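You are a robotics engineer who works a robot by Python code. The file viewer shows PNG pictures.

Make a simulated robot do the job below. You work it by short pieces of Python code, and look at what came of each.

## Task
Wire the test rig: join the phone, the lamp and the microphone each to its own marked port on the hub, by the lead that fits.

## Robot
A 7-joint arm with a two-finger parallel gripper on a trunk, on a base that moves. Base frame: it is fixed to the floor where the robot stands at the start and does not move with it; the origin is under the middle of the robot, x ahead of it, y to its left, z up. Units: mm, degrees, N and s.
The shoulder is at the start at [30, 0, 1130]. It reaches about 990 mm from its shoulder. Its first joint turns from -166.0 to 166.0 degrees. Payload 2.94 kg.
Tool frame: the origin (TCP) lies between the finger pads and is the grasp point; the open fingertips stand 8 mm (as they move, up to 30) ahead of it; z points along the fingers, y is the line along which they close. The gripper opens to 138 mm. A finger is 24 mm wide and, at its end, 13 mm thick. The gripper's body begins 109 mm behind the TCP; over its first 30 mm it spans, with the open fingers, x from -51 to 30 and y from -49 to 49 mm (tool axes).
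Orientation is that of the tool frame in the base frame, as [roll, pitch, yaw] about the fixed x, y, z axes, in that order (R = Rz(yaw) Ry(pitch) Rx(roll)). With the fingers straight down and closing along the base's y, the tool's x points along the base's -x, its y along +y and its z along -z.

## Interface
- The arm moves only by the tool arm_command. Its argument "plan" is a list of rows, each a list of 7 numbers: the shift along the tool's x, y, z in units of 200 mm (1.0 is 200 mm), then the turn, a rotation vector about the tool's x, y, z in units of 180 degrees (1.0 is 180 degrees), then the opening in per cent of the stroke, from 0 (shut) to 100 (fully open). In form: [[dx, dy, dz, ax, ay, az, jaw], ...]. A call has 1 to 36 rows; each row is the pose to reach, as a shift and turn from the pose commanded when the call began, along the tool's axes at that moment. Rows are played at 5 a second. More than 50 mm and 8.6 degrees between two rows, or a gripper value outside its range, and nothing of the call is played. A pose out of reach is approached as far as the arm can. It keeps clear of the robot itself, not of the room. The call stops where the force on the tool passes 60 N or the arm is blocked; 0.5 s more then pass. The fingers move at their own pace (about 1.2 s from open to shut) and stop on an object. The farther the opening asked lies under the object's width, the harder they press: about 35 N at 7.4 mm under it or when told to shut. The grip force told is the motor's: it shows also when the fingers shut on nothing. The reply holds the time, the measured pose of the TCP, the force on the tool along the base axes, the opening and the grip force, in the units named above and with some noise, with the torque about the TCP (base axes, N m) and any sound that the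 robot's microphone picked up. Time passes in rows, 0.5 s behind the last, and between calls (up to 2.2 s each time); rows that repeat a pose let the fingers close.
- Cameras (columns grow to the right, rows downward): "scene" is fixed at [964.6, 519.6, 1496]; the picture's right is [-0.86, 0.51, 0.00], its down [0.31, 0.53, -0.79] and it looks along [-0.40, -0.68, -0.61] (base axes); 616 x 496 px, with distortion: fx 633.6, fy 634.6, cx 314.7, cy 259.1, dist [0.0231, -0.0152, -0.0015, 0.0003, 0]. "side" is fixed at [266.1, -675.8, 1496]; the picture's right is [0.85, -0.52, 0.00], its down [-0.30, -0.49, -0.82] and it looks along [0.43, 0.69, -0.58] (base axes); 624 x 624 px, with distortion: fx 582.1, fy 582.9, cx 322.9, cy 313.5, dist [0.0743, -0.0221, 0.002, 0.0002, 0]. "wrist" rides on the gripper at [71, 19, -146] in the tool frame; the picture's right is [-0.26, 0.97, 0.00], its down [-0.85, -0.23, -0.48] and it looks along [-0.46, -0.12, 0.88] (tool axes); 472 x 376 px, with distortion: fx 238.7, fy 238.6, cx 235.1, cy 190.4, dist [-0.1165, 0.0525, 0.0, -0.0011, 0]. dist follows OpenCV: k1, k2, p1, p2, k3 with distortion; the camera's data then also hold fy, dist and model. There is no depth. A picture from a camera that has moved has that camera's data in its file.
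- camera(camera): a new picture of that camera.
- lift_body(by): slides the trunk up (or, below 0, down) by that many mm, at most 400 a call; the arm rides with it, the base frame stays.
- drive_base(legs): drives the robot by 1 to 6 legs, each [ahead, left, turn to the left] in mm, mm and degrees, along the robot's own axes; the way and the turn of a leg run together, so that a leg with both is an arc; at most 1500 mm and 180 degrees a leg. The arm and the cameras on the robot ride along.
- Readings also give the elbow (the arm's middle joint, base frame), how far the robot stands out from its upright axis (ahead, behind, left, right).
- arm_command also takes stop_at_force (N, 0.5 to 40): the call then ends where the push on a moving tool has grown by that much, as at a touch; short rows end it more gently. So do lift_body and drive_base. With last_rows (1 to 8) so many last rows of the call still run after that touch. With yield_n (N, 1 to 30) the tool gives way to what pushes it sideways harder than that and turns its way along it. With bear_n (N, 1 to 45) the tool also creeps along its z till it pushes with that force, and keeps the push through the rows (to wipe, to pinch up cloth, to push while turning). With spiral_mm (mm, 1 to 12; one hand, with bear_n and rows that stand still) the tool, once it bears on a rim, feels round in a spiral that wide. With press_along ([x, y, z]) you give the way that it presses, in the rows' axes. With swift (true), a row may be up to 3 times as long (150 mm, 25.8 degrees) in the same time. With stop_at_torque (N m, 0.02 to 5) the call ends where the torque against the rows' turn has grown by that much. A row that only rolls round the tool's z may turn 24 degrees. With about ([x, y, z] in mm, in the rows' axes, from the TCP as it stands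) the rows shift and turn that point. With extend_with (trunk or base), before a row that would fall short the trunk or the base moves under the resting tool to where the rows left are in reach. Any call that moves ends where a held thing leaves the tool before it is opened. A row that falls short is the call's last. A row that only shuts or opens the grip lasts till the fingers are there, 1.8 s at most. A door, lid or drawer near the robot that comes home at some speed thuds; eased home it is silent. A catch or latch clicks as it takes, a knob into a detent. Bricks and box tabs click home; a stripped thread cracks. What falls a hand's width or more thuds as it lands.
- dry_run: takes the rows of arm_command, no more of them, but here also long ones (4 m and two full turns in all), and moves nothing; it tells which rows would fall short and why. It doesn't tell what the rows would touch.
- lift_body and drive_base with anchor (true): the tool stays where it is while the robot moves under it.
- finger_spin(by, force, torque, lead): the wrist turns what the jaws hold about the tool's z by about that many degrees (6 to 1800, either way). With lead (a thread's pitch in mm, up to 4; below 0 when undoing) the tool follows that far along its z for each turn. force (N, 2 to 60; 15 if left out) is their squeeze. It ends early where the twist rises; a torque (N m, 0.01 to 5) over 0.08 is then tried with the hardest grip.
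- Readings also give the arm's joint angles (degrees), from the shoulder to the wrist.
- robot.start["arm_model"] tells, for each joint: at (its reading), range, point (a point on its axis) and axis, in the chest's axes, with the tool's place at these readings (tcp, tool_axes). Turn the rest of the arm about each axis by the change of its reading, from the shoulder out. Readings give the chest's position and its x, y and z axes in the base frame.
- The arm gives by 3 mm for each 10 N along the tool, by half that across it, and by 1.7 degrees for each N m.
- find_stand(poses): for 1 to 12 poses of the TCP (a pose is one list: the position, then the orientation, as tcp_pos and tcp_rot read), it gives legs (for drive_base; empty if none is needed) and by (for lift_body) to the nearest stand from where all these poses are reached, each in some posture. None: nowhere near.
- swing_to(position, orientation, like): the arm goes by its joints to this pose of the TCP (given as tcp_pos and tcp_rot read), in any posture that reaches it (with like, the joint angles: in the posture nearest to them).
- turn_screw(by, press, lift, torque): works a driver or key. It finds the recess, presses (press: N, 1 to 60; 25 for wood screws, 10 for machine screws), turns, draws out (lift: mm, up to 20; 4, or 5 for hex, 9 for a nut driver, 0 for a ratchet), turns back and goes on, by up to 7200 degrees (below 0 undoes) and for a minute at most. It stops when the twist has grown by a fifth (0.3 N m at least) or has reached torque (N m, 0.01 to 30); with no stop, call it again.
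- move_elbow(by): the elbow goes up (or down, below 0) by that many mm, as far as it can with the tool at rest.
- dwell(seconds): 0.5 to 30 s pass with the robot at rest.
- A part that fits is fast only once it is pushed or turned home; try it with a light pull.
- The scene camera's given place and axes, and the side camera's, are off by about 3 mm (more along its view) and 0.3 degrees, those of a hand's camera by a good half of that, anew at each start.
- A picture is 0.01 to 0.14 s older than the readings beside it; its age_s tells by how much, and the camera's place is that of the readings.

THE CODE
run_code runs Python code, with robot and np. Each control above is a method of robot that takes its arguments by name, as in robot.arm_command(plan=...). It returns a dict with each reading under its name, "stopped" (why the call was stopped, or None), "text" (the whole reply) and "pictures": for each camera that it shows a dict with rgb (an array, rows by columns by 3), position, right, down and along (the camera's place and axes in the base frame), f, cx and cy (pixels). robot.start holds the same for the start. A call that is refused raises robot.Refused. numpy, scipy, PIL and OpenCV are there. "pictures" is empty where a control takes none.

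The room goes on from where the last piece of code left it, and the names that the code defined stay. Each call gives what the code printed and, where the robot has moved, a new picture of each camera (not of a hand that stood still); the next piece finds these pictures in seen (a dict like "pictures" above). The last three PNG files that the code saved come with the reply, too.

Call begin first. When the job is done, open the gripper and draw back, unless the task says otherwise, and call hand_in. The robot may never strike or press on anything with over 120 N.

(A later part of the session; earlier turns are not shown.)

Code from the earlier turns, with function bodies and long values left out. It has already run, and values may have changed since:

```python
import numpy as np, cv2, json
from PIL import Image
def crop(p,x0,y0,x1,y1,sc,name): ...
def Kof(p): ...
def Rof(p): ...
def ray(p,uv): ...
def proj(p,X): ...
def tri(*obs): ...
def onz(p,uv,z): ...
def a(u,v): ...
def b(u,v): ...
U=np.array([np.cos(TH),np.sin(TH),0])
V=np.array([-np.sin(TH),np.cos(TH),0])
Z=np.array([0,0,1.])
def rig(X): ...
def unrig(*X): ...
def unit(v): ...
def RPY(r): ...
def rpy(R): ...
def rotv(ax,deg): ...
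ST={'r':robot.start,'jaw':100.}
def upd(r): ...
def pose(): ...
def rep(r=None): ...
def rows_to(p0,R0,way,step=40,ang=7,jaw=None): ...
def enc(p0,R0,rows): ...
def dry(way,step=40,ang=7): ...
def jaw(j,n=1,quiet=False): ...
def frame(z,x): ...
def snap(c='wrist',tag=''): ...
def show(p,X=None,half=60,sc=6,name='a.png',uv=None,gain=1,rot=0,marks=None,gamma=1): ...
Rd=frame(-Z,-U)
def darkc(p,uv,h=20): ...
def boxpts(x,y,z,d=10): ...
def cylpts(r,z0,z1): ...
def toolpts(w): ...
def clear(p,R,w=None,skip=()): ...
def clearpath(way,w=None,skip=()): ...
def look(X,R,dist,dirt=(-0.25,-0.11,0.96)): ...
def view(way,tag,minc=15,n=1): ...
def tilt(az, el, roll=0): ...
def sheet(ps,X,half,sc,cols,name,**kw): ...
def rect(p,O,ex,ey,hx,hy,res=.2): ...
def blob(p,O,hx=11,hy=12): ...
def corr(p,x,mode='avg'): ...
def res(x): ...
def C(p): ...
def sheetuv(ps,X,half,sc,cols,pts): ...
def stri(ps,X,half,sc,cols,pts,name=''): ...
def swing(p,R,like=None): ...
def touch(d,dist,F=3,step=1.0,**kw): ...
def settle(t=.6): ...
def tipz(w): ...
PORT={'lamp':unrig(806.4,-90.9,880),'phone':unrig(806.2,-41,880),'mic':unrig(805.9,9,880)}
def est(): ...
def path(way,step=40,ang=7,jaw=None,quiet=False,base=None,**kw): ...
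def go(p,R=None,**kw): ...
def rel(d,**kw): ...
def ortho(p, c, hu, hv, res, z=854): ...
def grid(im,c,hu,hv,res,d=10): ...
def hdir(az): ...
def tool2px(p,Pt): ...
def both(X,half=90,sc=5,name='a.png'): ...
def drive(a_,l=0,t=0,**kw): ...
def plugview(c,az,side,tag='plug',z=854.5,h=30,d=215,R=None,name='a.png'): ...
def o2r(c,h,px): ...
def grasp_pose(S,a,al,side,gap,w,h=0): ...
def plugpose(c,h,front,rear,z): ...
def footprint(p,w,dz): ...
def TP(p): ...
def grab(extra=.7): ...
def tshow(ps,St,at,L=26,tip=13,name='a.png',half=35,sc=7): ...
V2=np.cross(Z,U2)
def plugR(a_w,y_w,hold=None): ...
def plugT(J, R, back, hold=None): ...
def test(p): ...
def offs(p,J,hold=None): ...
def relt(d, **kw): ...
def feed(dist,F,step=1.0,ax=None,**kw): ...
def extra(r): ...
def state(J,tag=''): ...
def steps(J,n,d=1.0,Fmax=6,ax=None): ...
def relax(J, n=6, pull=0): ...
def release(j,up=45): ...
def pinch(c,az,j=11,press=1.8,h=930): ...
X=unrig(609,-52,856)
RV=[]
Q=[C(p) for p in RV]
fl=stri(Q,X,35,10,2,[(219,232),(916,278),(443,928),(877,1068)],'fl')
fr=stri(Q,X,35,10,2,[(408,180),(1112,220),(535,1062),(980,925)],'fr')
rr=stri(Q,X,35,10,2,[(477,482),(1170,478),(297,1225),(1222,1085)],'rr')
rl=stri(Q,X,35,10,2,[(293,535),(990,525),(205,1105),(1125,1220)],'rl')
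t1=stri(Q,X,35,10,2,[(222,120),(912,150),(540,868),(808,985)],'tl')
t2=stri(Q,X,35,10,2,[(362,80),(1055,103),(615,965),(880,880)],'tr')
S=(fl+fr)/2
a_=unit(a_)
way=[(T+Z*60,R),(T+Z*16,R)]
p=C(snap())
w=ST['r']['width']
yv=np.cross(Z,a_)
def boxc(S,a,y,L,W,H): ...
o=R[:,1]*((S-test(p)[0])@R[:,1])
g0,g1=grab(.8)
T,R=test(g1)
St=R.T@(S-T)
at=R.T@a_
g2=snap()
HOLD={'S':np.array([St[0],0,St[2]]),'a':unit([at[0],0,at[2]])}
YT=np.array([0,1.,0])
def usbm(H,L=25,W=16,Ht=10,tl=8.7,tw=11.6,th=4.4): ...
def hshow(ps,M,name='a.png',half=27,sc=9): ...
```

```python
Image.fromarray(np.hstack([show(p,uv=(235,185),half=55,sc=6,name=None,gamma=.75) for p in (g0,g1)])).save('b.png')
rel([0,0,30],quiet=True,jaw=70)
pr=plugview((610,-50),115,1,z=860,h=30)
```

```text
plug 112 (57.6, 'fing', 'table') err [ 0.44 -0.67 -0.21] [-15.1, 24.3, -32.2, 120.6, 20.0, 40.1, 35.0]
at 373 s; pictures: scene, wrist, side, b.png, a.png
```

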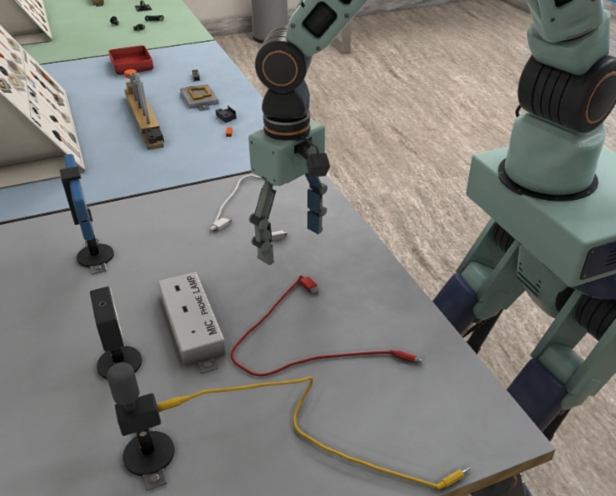

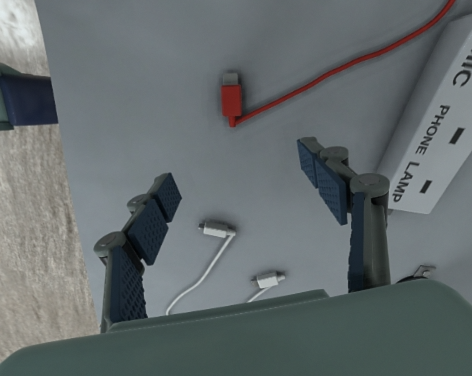

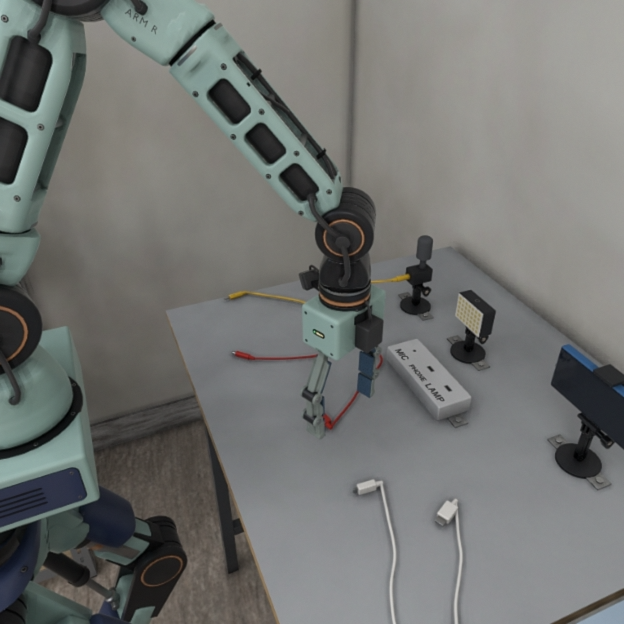

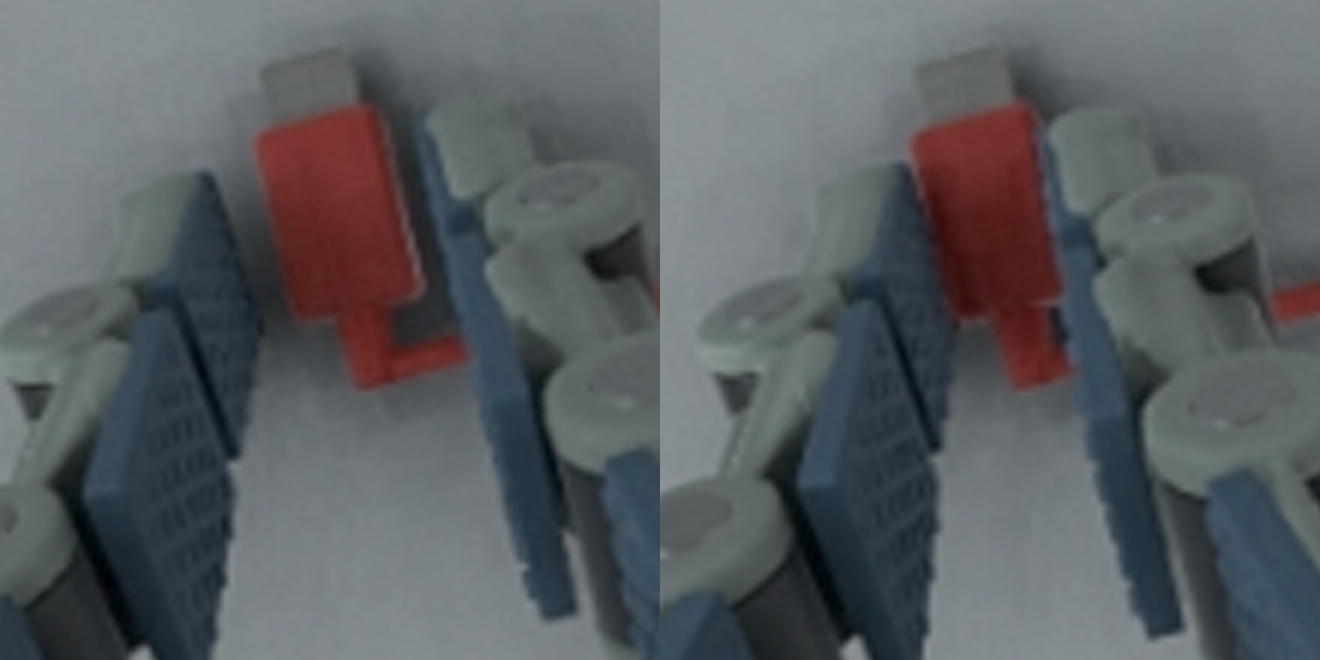

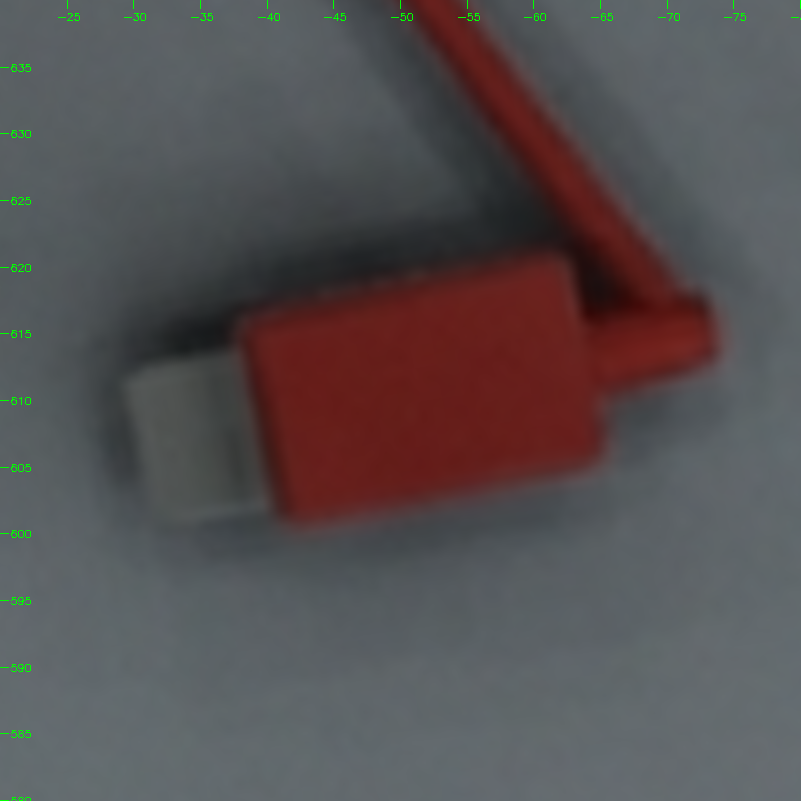

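```python
c=(660,-40);im=grid(ortho(C(pr),c,50,50,.125,853),c,50,50,.125,5)
def colmask(im,col):
    im=im.astype(float);r_,g_,b_=im[...,0],im[...,1],im[...,2]
    if col=='r': return (r_>1.5*g_)&(r_>50)
    if col=='y': return (r_>1.6*b_)&(g_>1.3*b_)&(r_>60)
    if col=='w': return im.mean(2)>np.median(im.mean(2))*1.25
def cablepts(p,c,col,h=14,z=852.5):
    im,X=rect(p,unrig(*c,z),U,V,h,h,.3);m=colmask(im,col);P=rig(X[m])[:,:2];P=P[np.linalg.norm(P-c,axis=1)<h]
    m_=P.mean(0);d=np.linalg.svd(P-m_,full_matrices=False)[2][0];return m_,np.degrees(np.arctan2(d[1],d[0]))%180
cc,azc=cablepts(C(pr),(662,-37),'r');print(cc,azc)
Rg=pinch(cc,azc+180)
rel([0,0,3],quiet=True)
J=np.array([615.,-72]);r0=np.linalg.norm(cc-J)
way=[(unrig(*(J+(r0+3*k/5)*np.array([np.cos(np.radians(t)),np.sin(np.radians(t))])),882),frame(-Z,hdir(180+t))) for k,t in enumerate(np.linspace(azc,-55,6))][1:]
print(dry(way));path(way,step=8,ang=6);settle()
both(unrig(640,-70,860),70,5,'a.png')
```

```text
[662.23 -37.39] 37.41775544552796
t 380.5 pos [650.6, -132.9, 878.7] rig [662.97 -37.59 878.7 ] rot [-179.8, -0.1, -150.8] F [0.1, -0.4, 0.0] T [0.0, 0.02, -0.02] w 15.2 g 0.2 q [-1.7, 31.0, -6.6, 115.1, 5.8, 34.1, -46.1] STOP stopped in row 10: the force on the tool changed by as much as was asked; the commanded pose now lies on the row's line, as far along as the tool got
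t 382.3 pos [650.7, -132.9, 878.2] rig [663.07 -37.58 878.2 ] rot [-179.9, 0.1, -150.8] F [1.5, -0.2, 3.4] T [0.01, -0.04, 0.02] w 2.9 g 35.2 q [-1.5, 31.1, -6.5, 115.2, 6.0, 33.9, -46.3]  
every row is in reach
t 387.5 pos [626.3, -213.6, 880.7] rig [ 650.57 -120.95  880.7 ] rot [179.8, -0.2, 116.9] F [0.7, -0.3, 0.2] T [0.01, -0.01, 0.0] w 2.9 g 35.2 q [-7.8, 33.8, -28.1, 114.7, 25.9, 37.6, 17.9]
at 390 s; pictures: scene, wrist, side, a.png
```

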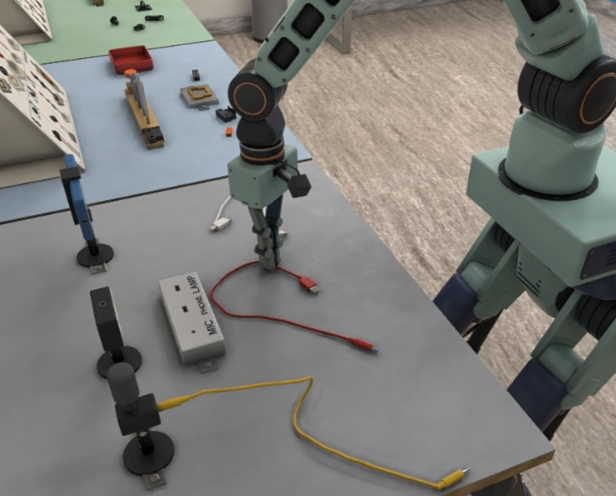

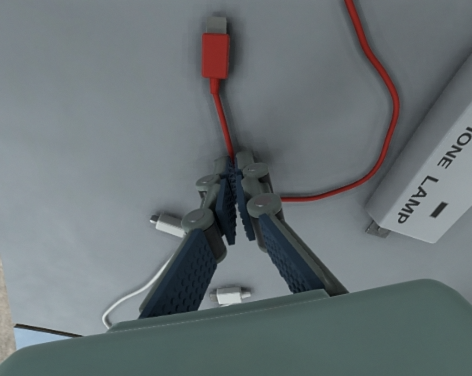

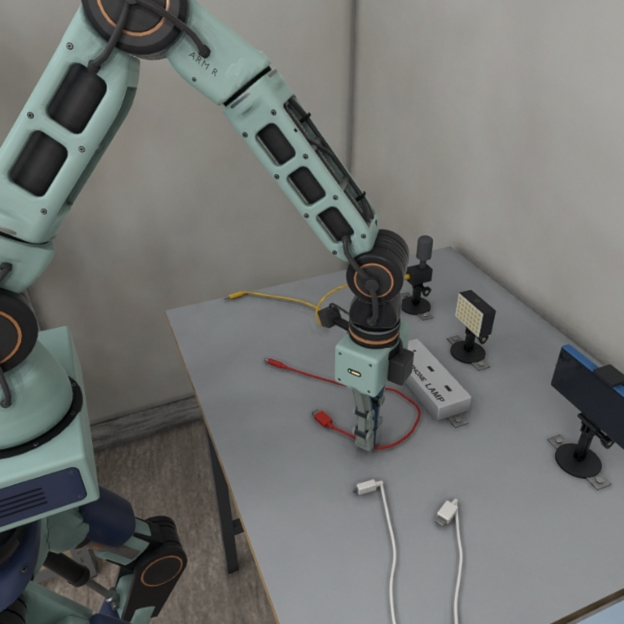

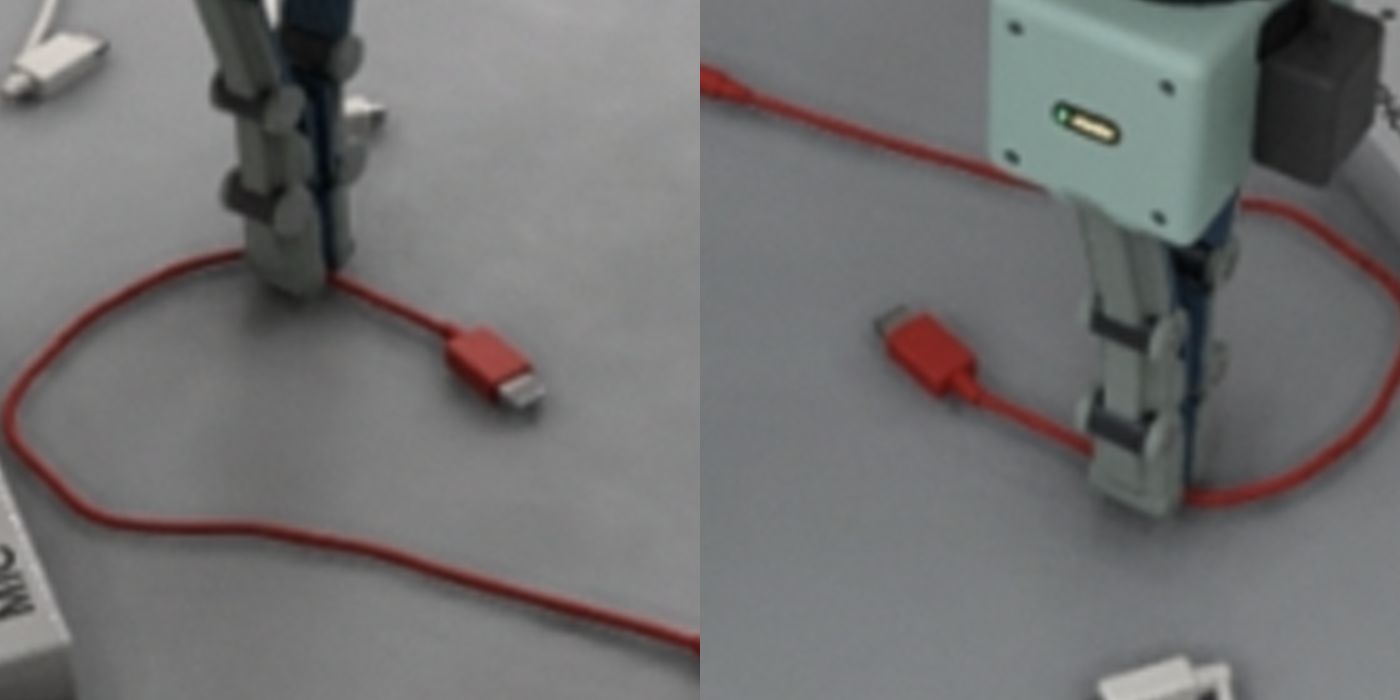

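```python
rel([0,0,-2],quiet=True);jaw(14,2,quiet=True);rel([0,0,45],step=15,quiet=True);jaw(80,2,quiet=True)
pr=plugview((610,-52),112,1,z=860,h=30)
```

```text
plug 115 (59.4, 'fing', 'table') err [-1.86  0.31  1.89] [-19.2, 25.2, -37.4, 121.1, 23.0, 40.7, 34.7]
at 397 s; pictures: scene, wrist, side, a.png
```

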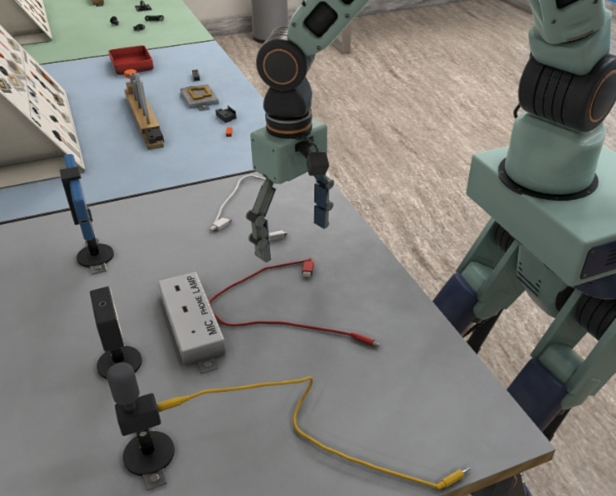

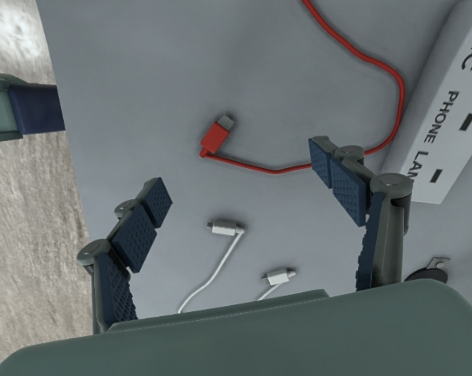

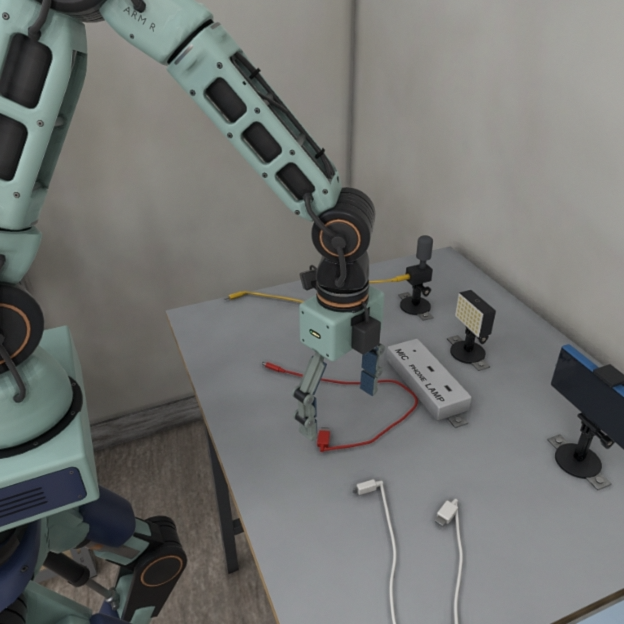

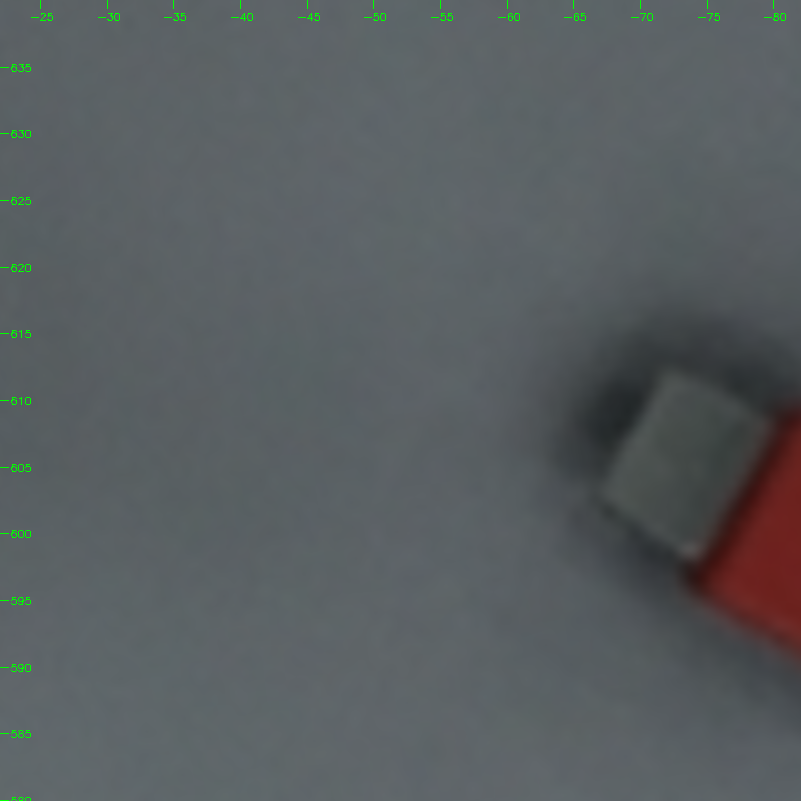

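```python
settle(2)
pr=plugview((597,-90),62,1,z=860,h=30)
print(rig(pose()[0]))
```

```text
plug 116 (61.5, 'fing', 'table') err [-0.45 -0.6  -0.11] [-25.0, 24.3, -50.5, 128.4, 30.0, 39.8, 71.2] 
[ 567.96 -126.84  927.1 ]
at 401 s; pictures: scene, wrist, side, a.png
```

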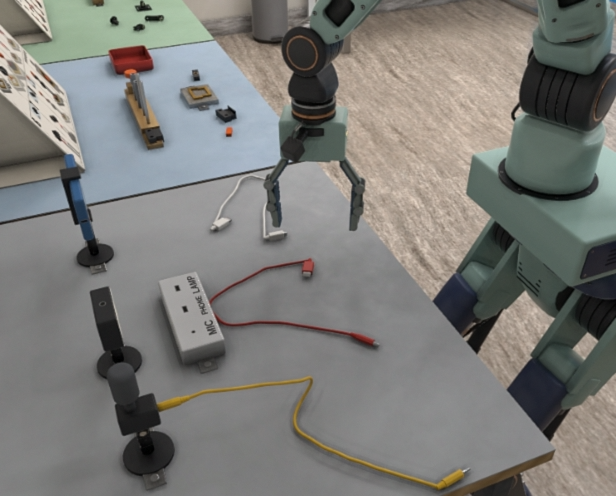

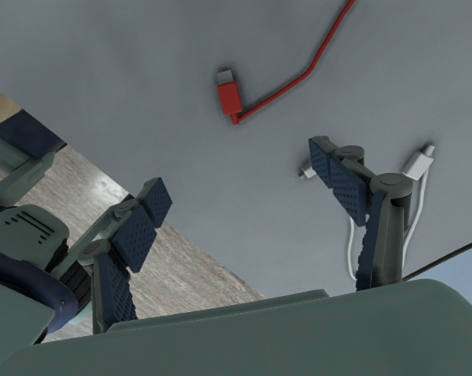

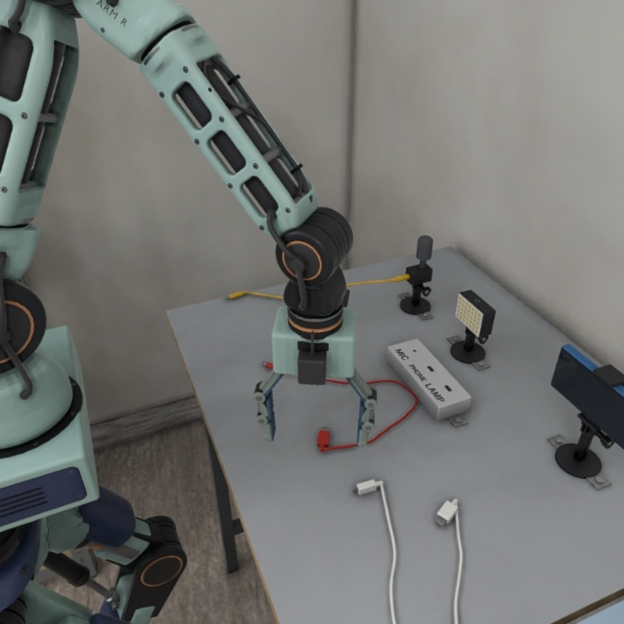

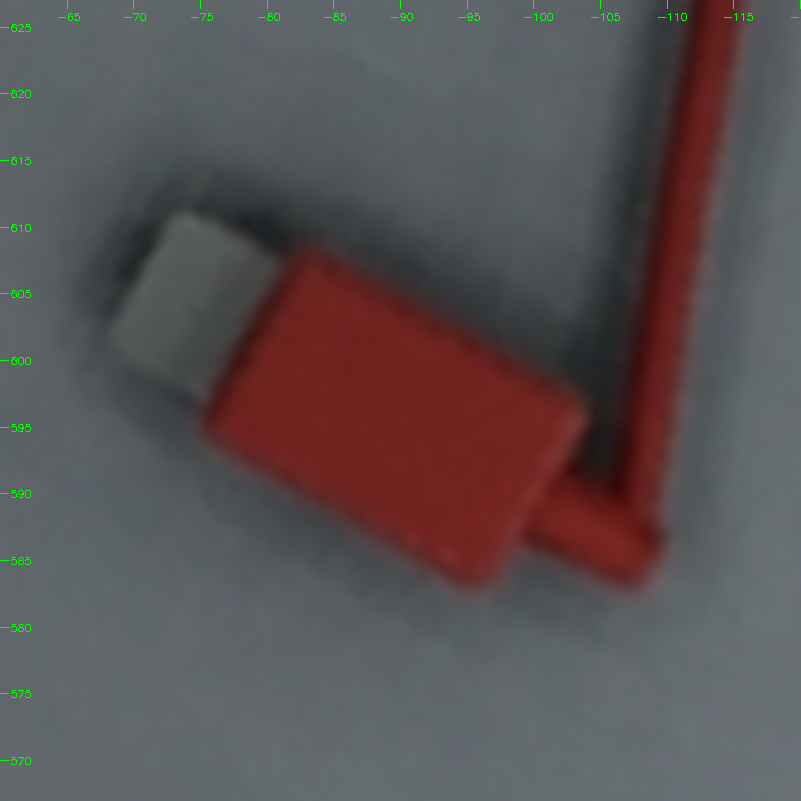

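```python
S,a_=plugpose((597,-90),30,[(303,238),(197,432)],[(593,402),(483,596)],855)
def approach(S,a_,al,side,gap,w,j,L=25,W=16,H=10,name='a.png'):
    T,R=grasp_pose(S,a_,al,side,gap,w)
    way=[(T+Z*50,R),(T+Z*16,R)];d=dry(way+[(T,R)]);print(d,clearpath(way,j*1.38));assert d.startswith('every')
    path(way[:1],jaw=j,quiet=True);jaw(j,1,quiet=True);path(way[1:],step=15);settle()
    p=C(snap());w=ST['r']['width']
    show(p,S-13*a_,45,8,name,marks=np.vstack([footprint(p,w,13),boxc(S,a_,np.cross(Z,a_),L,W,H)]),gamma=.8)
    return T,R,p
T,R,p=approach(S,a_,5,1,-6,16,18)
```

```text
shoulder [601.88 -78.75] len 24.856588663772804 az 60.34089076400495
every row is in reach ((15.5, 'fing', 'table'), 6, 7)
t 403.7 pos [577.4, -171.1, 895.9] rig [596.05 -85.96 895.9 ] rot [-179.9, -5.2, 52.0] F [-0.2, 0.3, -0.4] T [0.02, -0.02, 0.0] w 25.3 g 0.0 q [-20.8, 28.3, -41.7, 127.6, 41.6, 36.9, 67.5]  
a.png origin 193 124 scale 8
at 404 s; pictures: scene, wrist, side, a.png
```

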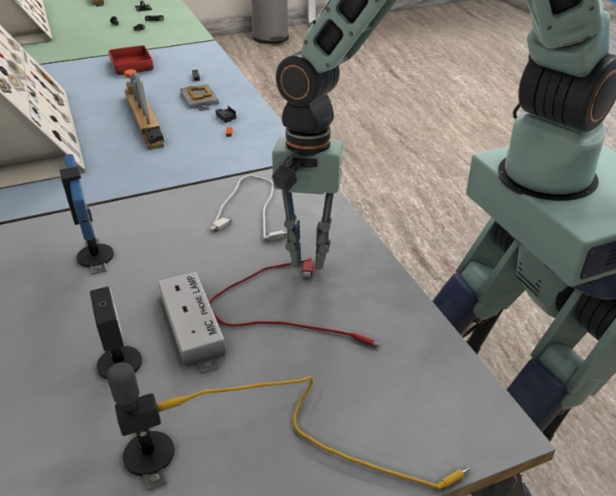

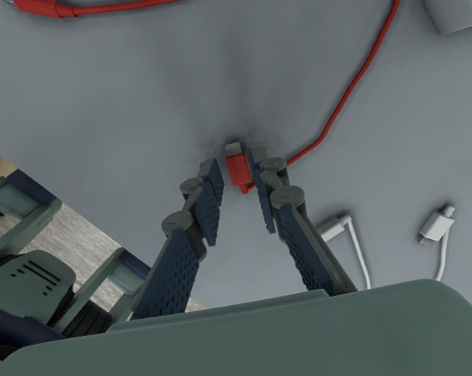

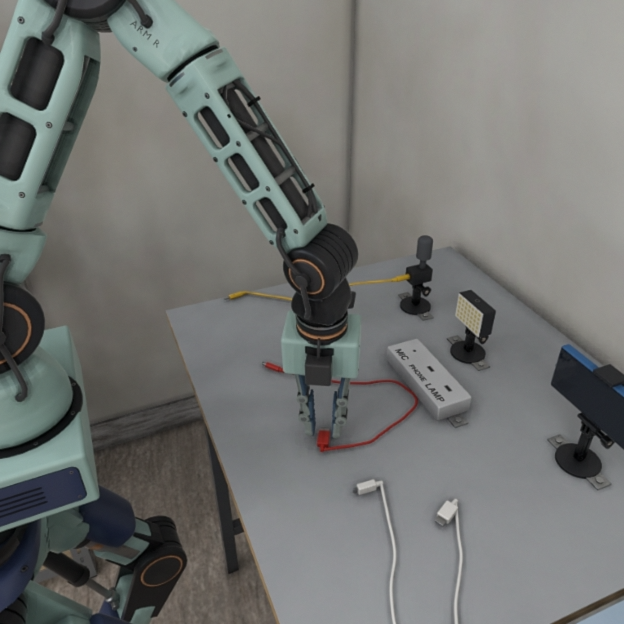

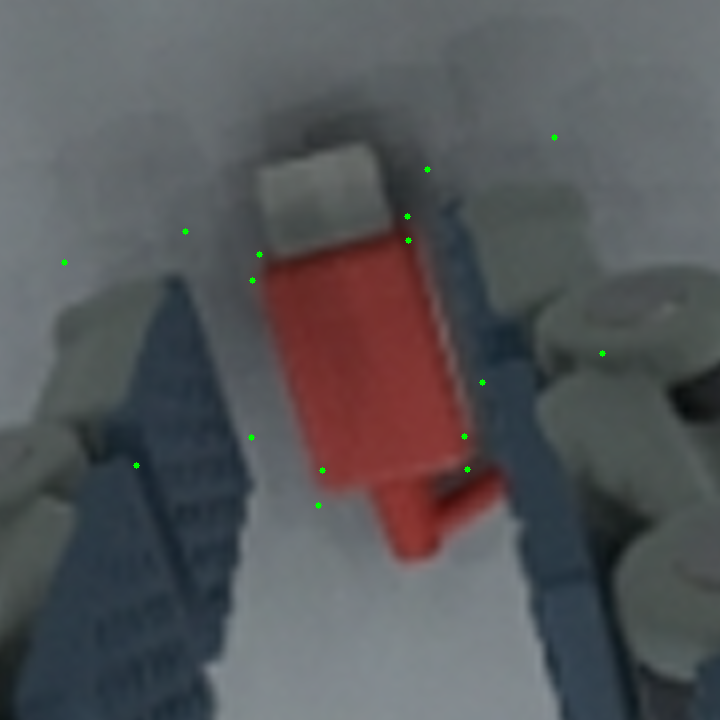

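```python
relt(R[:,1]*1.0,quiet=True)
g0,g1=grab(.8)
T,R=test(g1);St=R.T@(S-T);at=R.T@a_;HOLD={'S':np.array([St[0],0,St[2]]),'a':unit([at[0],0,at[2]])};print(HOLD)
rel([0,0,4],step=2);settle(1.5);g2=snap();rep()
hshow([g0,g1,g2],usbm(HOLD))
```

```text
t 407.9 pos [580.7, -173.3, 880.1] rig [599.63 -87.66 880.1 ] rot [-180.0, -5.2, 52.0] F [-0.6, 0.0, 1.4] T [0.0, 0.06, -0.03] w 24.9 g 0.0 q [-18.6, 30.4, -39.4, 127.4, 44.3, 35.3, 65.1] STOP stopped in row 10: the force on the tool changed by as much as was asked; the commanded pose now lies on the row's line, as far along as the tool got
F [0.2  0.35 2.54]
t 410.1 pos [580.6, -172.7, 880.4] rig [599.45 -87.08 880.4 ] rot [180.0, -4.9, 52.0] F [-0.2, -0.5, 0.5] T [0.0, -0.01, 0.0] w 17.0 g 34.6 q [-19.0, 30.5, -39.5, 127.4, 44.0, 35.2, 65.6]  
F [ 0.07 -0.1  -0.08]
{'S': array([ 6.43,  0.  , 24.92]), 'a': array([1.  , 0.  , 0.08])}
t 411.4 pos [581.8, -171.5, 882.4] rig [600.46 -85.72 882.4 ] rot [180.0, -4.9, 52.0] F [-0.2, -0.1, -0.5] T [-0.02, 0.02, 0.01] w 17.0 g 35.3 q [-19.4, 30.2, -39.9, 127.2, 43.4, 35.6, 66.3]  
t 413.2 pos [581.8, -171.5, 882.3] rig [600.46 -85.72 882.3 ] rot [180.0, -4.9, 52.0] F [0.2, 0.3, 0.2] T [0.0, 0.01, 0.0] w 17.0 g 35.3 q [-19.4, 30.3, -39.9, 127.2, 43.5, 35.6, 66.2]
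at 413 s; pictures: scene, wrist, side, a.png
```

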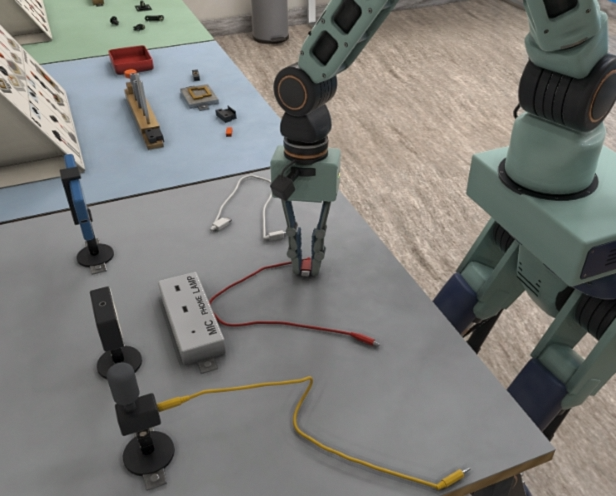

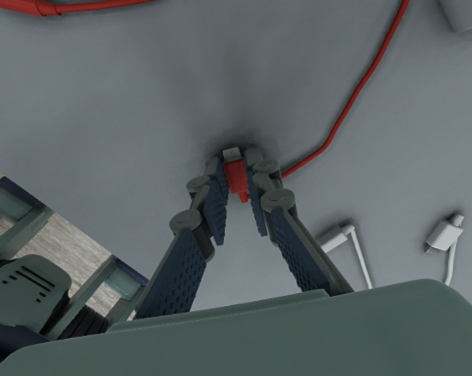

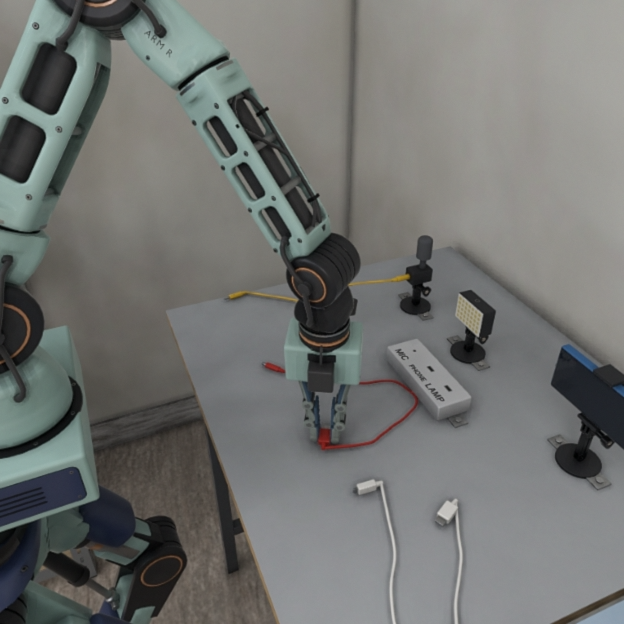

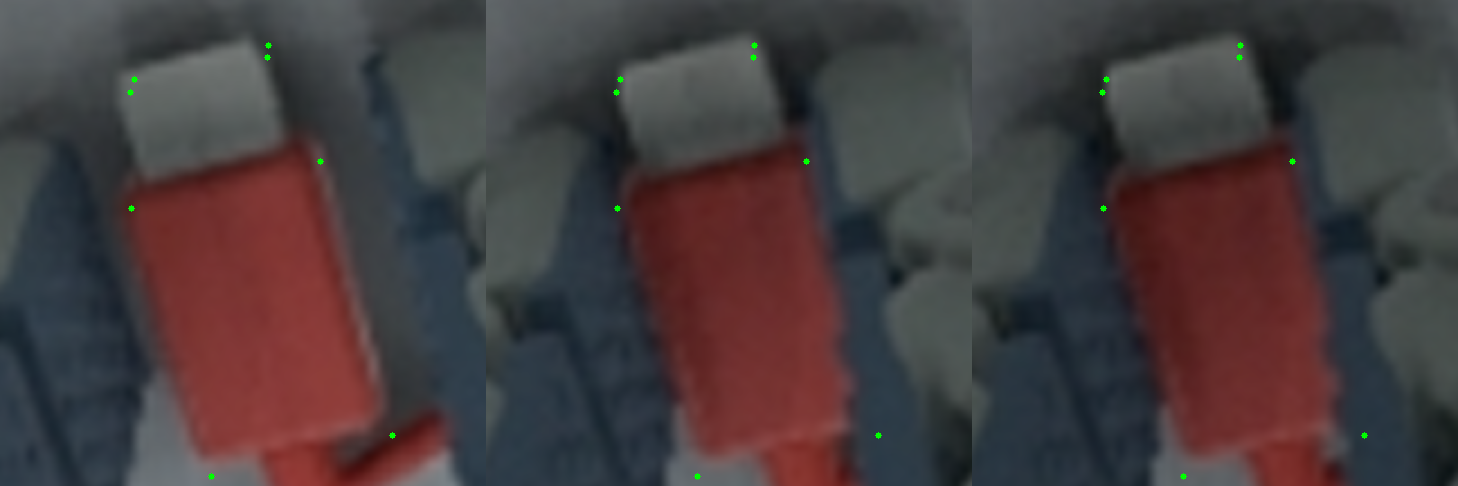

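```python
def turn_about(Jw,deg,n=8,dz=0):
    T,R=est();return [(Jw+rotv(Z,deg*k/n)@(T-Jw)+dz*Z,rotv(Z,deg*k/n)@R) for k in range(1,n+1)]
T,R=est();Jw=T+R@(HOLD['S']-33*HOLD['a']);print(rig(Jw))
way=turn_about(Jw,105);print(dry(way));path(way,ang=5)
r=touch(-Z,6,2);ST['est']=None;rep()
jaw(19,3,quiet=True);settle(1);rel([0,0,45],step=10,quiet=True);jaw(80,2,quiet=True)
pr=plugview((566,-102),165,1,z=860,h=30)
```

```text
[ 587.82 -107.96  858.84]
every row is in reach
t 418.5 pos [543.5, -182.9, 883.4] rig [ 564.21 -102.53  883.4 ] rot [-180.0, -4.9, 156.9] F [0.1, 0.1, -0.3] T [-0.04, 0.0, 0.01] w 17.0 g 34.9 q [-1.9, 25.3, -19.8, 127.6, 14.7, 34.4, -14.1]  
t 420.3 pos [542.8, -182.1, 880.0] rig [ 563.4  -101.84  880.  ] rot [-180.0, -4.9, 156.8] F [-0.5, -0.3, 0.1] T [0.0, 0.02, 0.01] w 17.0 g 35.0 q [-1.7, 25.8, -19.6, 127.6, 15.1, 33.8, -14.3] STOP stopped in row 6: the force on the tool changed by as much as was asked; the commanded pose now lies on the row's line, as far along as the tool got
plug 121 (59.6, 'fing', 'table') err [ 1.34 -0.94 -2.11] [-2.1, 22.4, -21.4, 121.6, 12.5, 38.2, -12.4]
at 426 s; pictures: scene, wrist, side, a.png
```

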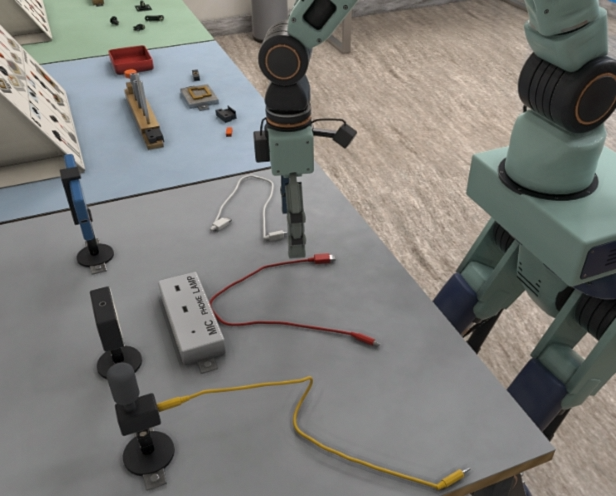

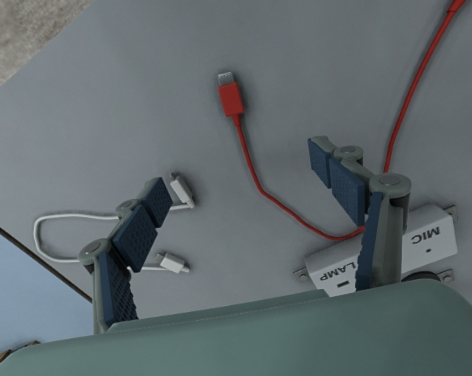

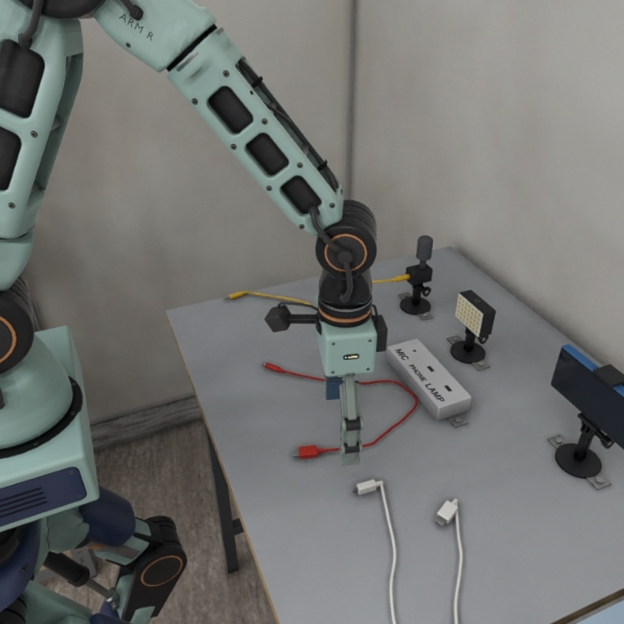

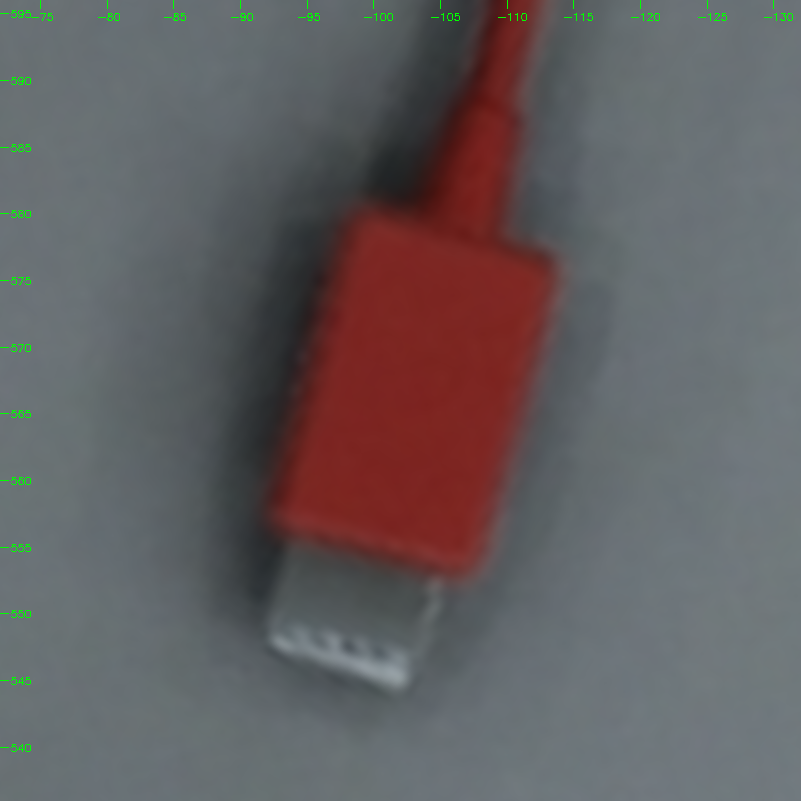

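```python
S,a_=plugpose((566,-102),30,[(268,527),(478,580)],[(355,205),(565,258)],855)
T,R,p=approach(S,a_,22,1,1.5,16,18,name='b.png')
o=R[:,1]*((S-test(p)[0])@R[:,1]);relt(o*.6,quiet=True)
g0,g1=grab(.8)
T,R=test(g1);St=R.T@(S-T);at=R.T@a_;HOLD={'S':np.array([St[0],0,St[2]]),'a':unit([at[0],0,at[2]])};print(HOLD)
gs=[g0,g1]
for dz in (2,3,6):
    rel([0,0,dz],step=1.5,quiet=True);settle(1);gs.append(snap());rep()
hshow(gs,usbm(HOLD),sc=6,half=25)
```

```text
shoulder [554.49 -99.97] len 25.015957407223183 az 164.88047452674863
every row is in reach ((15.5, 'fing', 'table'), 7, 8)
t 429.0 pos [555.8, -187.9, 895.1] rig [ 577.1 -105.7  895.1] rot [-179.8, -22.0, 156.5] F [-0.1, -0.6, -0.1] T [0.01, 0.02, 0.01] w 25.2 g 0.1 q [-0.3, 35.9, -19.6, 109.2, 11.7, 59.4, -10.7]  
b.png origin 191 123 scale 8
t 433.0 pos [555.1, -189.0, 881.5] rig [ 576.57 -106.89  881.5 ] rot [-179.8, -21.9, 156.6] F [0.0, 0.7, 0.2] T [0.03, 0.01, -0.03] w 25.2 g 0.0 q [0.3, 37.6, -19.1, 109.2, 12.2, 57.8, -11.2] STOP stopped in row 9: the force on the tool changed by as much as was asked; the commanded pose now lies on the row's line, as far along as the tool got
F [ 0.22 -0.37  0.05]
t 435.0 pos [555.1, -188.8, 881.2] rig [ 576.54 -106.69  881.2 ] rot [-179.8, -21.9, 156.6] F [0.1, 0.9, 2.3] T [-0.01, 0.01, 0.02] w 17.3 g 34.3 q [0.3, 37.6, -19.1, 109.2, 12.3, 57.7, -11.2]  
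F [-0.05  0.91  2.45]
{'S': array([11.82,  0.  , 32.92]), 'a': array([0.93, 0.  , 0.37])}
t 437.2 pos [555.4, -188.6, 882.2] rig [ 576.81 -106.45  882.2 ] rot [-179.8, -21.9, 156.6] F [0.1, 0.3, -0.3] T [-0.03, -0.01, 0.01] w 17.3 g 34.8 q [0.2, 37.5, -19.1, 109.2, 12.2, 57.8, -11.2]  
t 439.1 pos [555.1, -188.6, 885.5] rig [ 576.51 -106.49  885.5 ] rot [-179.8, -21.9, 156.6] F [1.1, 0.3, 0.3] T [0.0, 0.0, 0.0] w 17.3 g 34.9 q [0.1, 37.0, -19.2, 109.2, 12.1, 58.2, -11.0]  
t 441.0 pos [555.7, -187.5, 890.5] rig [ 576.95 -105.32  890.5 ] rot [-179.8, -22.0, 156.5] F [0.6, -0.5, 0.0] T [0.02, -0.02, 0.02] w 17.3 g 35.2 q [0.0, 36.4, -19.3, 109.2, 11.8, 58.8, -10.9]
at 441 s; pictures: scene, wrist, side, b.png, a.png
```

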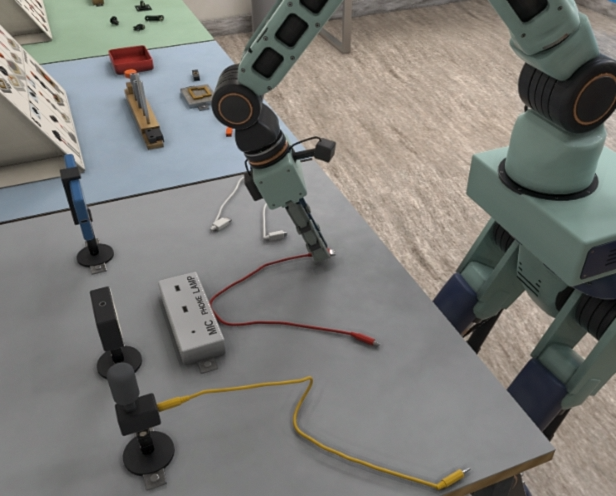

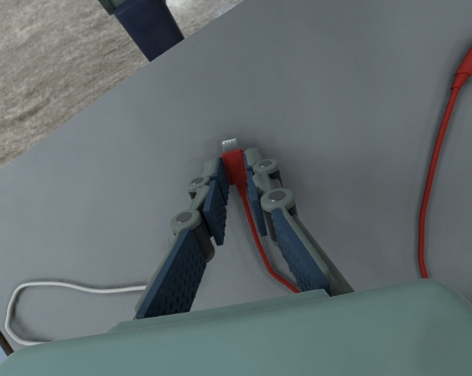

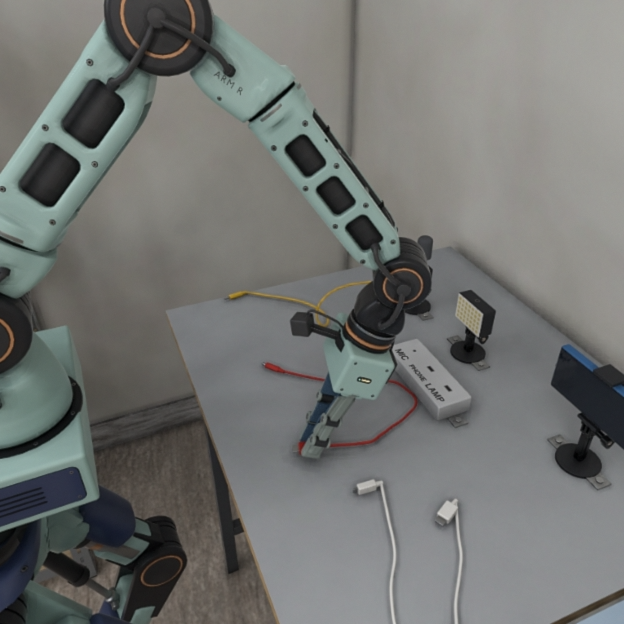

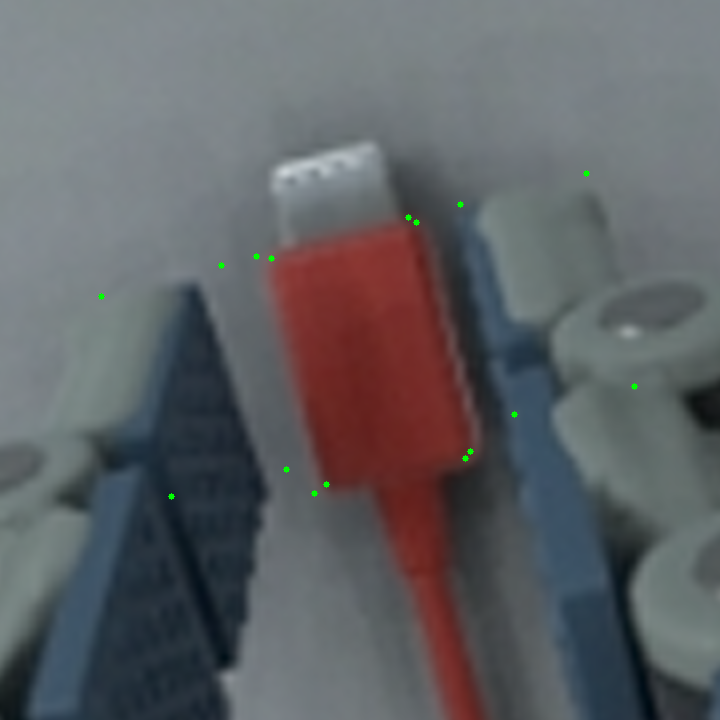

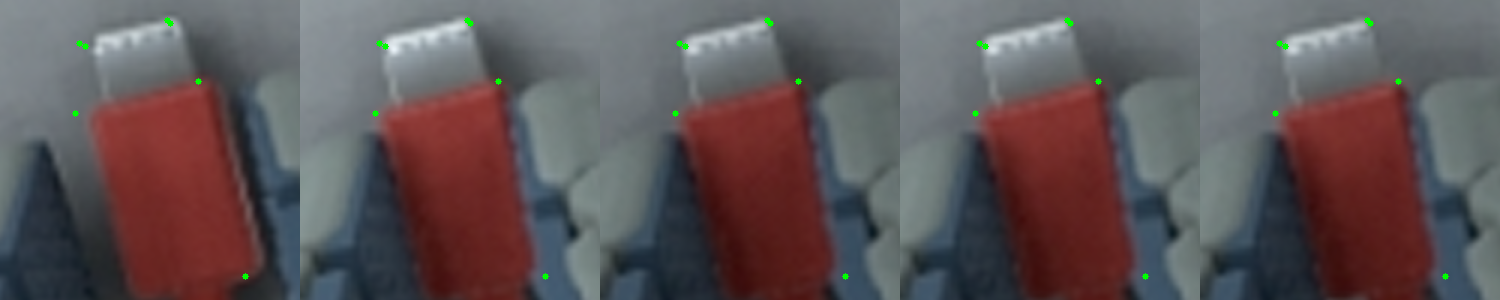

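```python
rel([0,0,25],quiet=True);rel(unrig(0,15,0),quiet=True);rel(unrig(0,-15,0),quiet=True);rel([0,0,-20],quiet=True);rel([0,0,20],quiet=True);settle(1);g3=snap();rep()
Rh=plugR(-Z,V2);print(rpy(Rh))
Tt=plugT(unrig(660,-100,850),Rh,70)
way=[(unrig(600,-105,940),Rd),(Tt,Rh)];print(dry(way),clearpath(way,17),rig(Tt))
print(dry([(unrig(600,-105,940),Rd),(plugT(unrig(720,-100,850),Rh,90),Rh),(plugT(PORT['lamp'],Rh,50),Rh),(plugT(PORT['lamp'],Rh,0),Rh)]),clear(plugT(PORT['lamp'],Rh,0),Rh,17)[:6])
hshow([g1,g3],usbm(HOLD),sc=9,half=25)
```

```text
t 445.4 pos [556.6, -189.0, 917.7] rig [ 578.05 -106.67  917.7 ] rot [180.0, -22.1, 156.6] F [0.2, -0.6, -0.3] T [0.0, -0.02, 0.02] w 17.3 g 35.1 q [0.0, 33.3, -19.6, 108.8, 10.6, 62.1, -10.3]  
[180.    68.03 171.99]
would fall short: row 2 (row 2: joint 4 at its end (1 is at the shoulder); short by 17.0 mm and 37.0 degrees; the last pose is in reach with the trunk moved by -300.0 mm; with extend_with the robot looks for a place from which the rows are in reach) ((40.0, 'fing', 'table'), 0, 20) [ 633.9  -100.13  943.28]
would fall short: row 2 (row 2: joint 4 at its end (1 is at the shoulder); short by 35.0 mm and 26.0 degrees; another posture of the arm reaches the last pose; with extend_with the robot looks for a place from which the rows are in reach) [(0.3, 'fing', 'hub'), (7.5, 'cam', 'table'), (9.7, 'fing2', 'hub'), (31.3, 'fing', 'table'), (40.7, 'fing2', 'table'), (66.2, 'body', 'table')]
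at 445 s; pictures: scene, wrist, side, a.png
```

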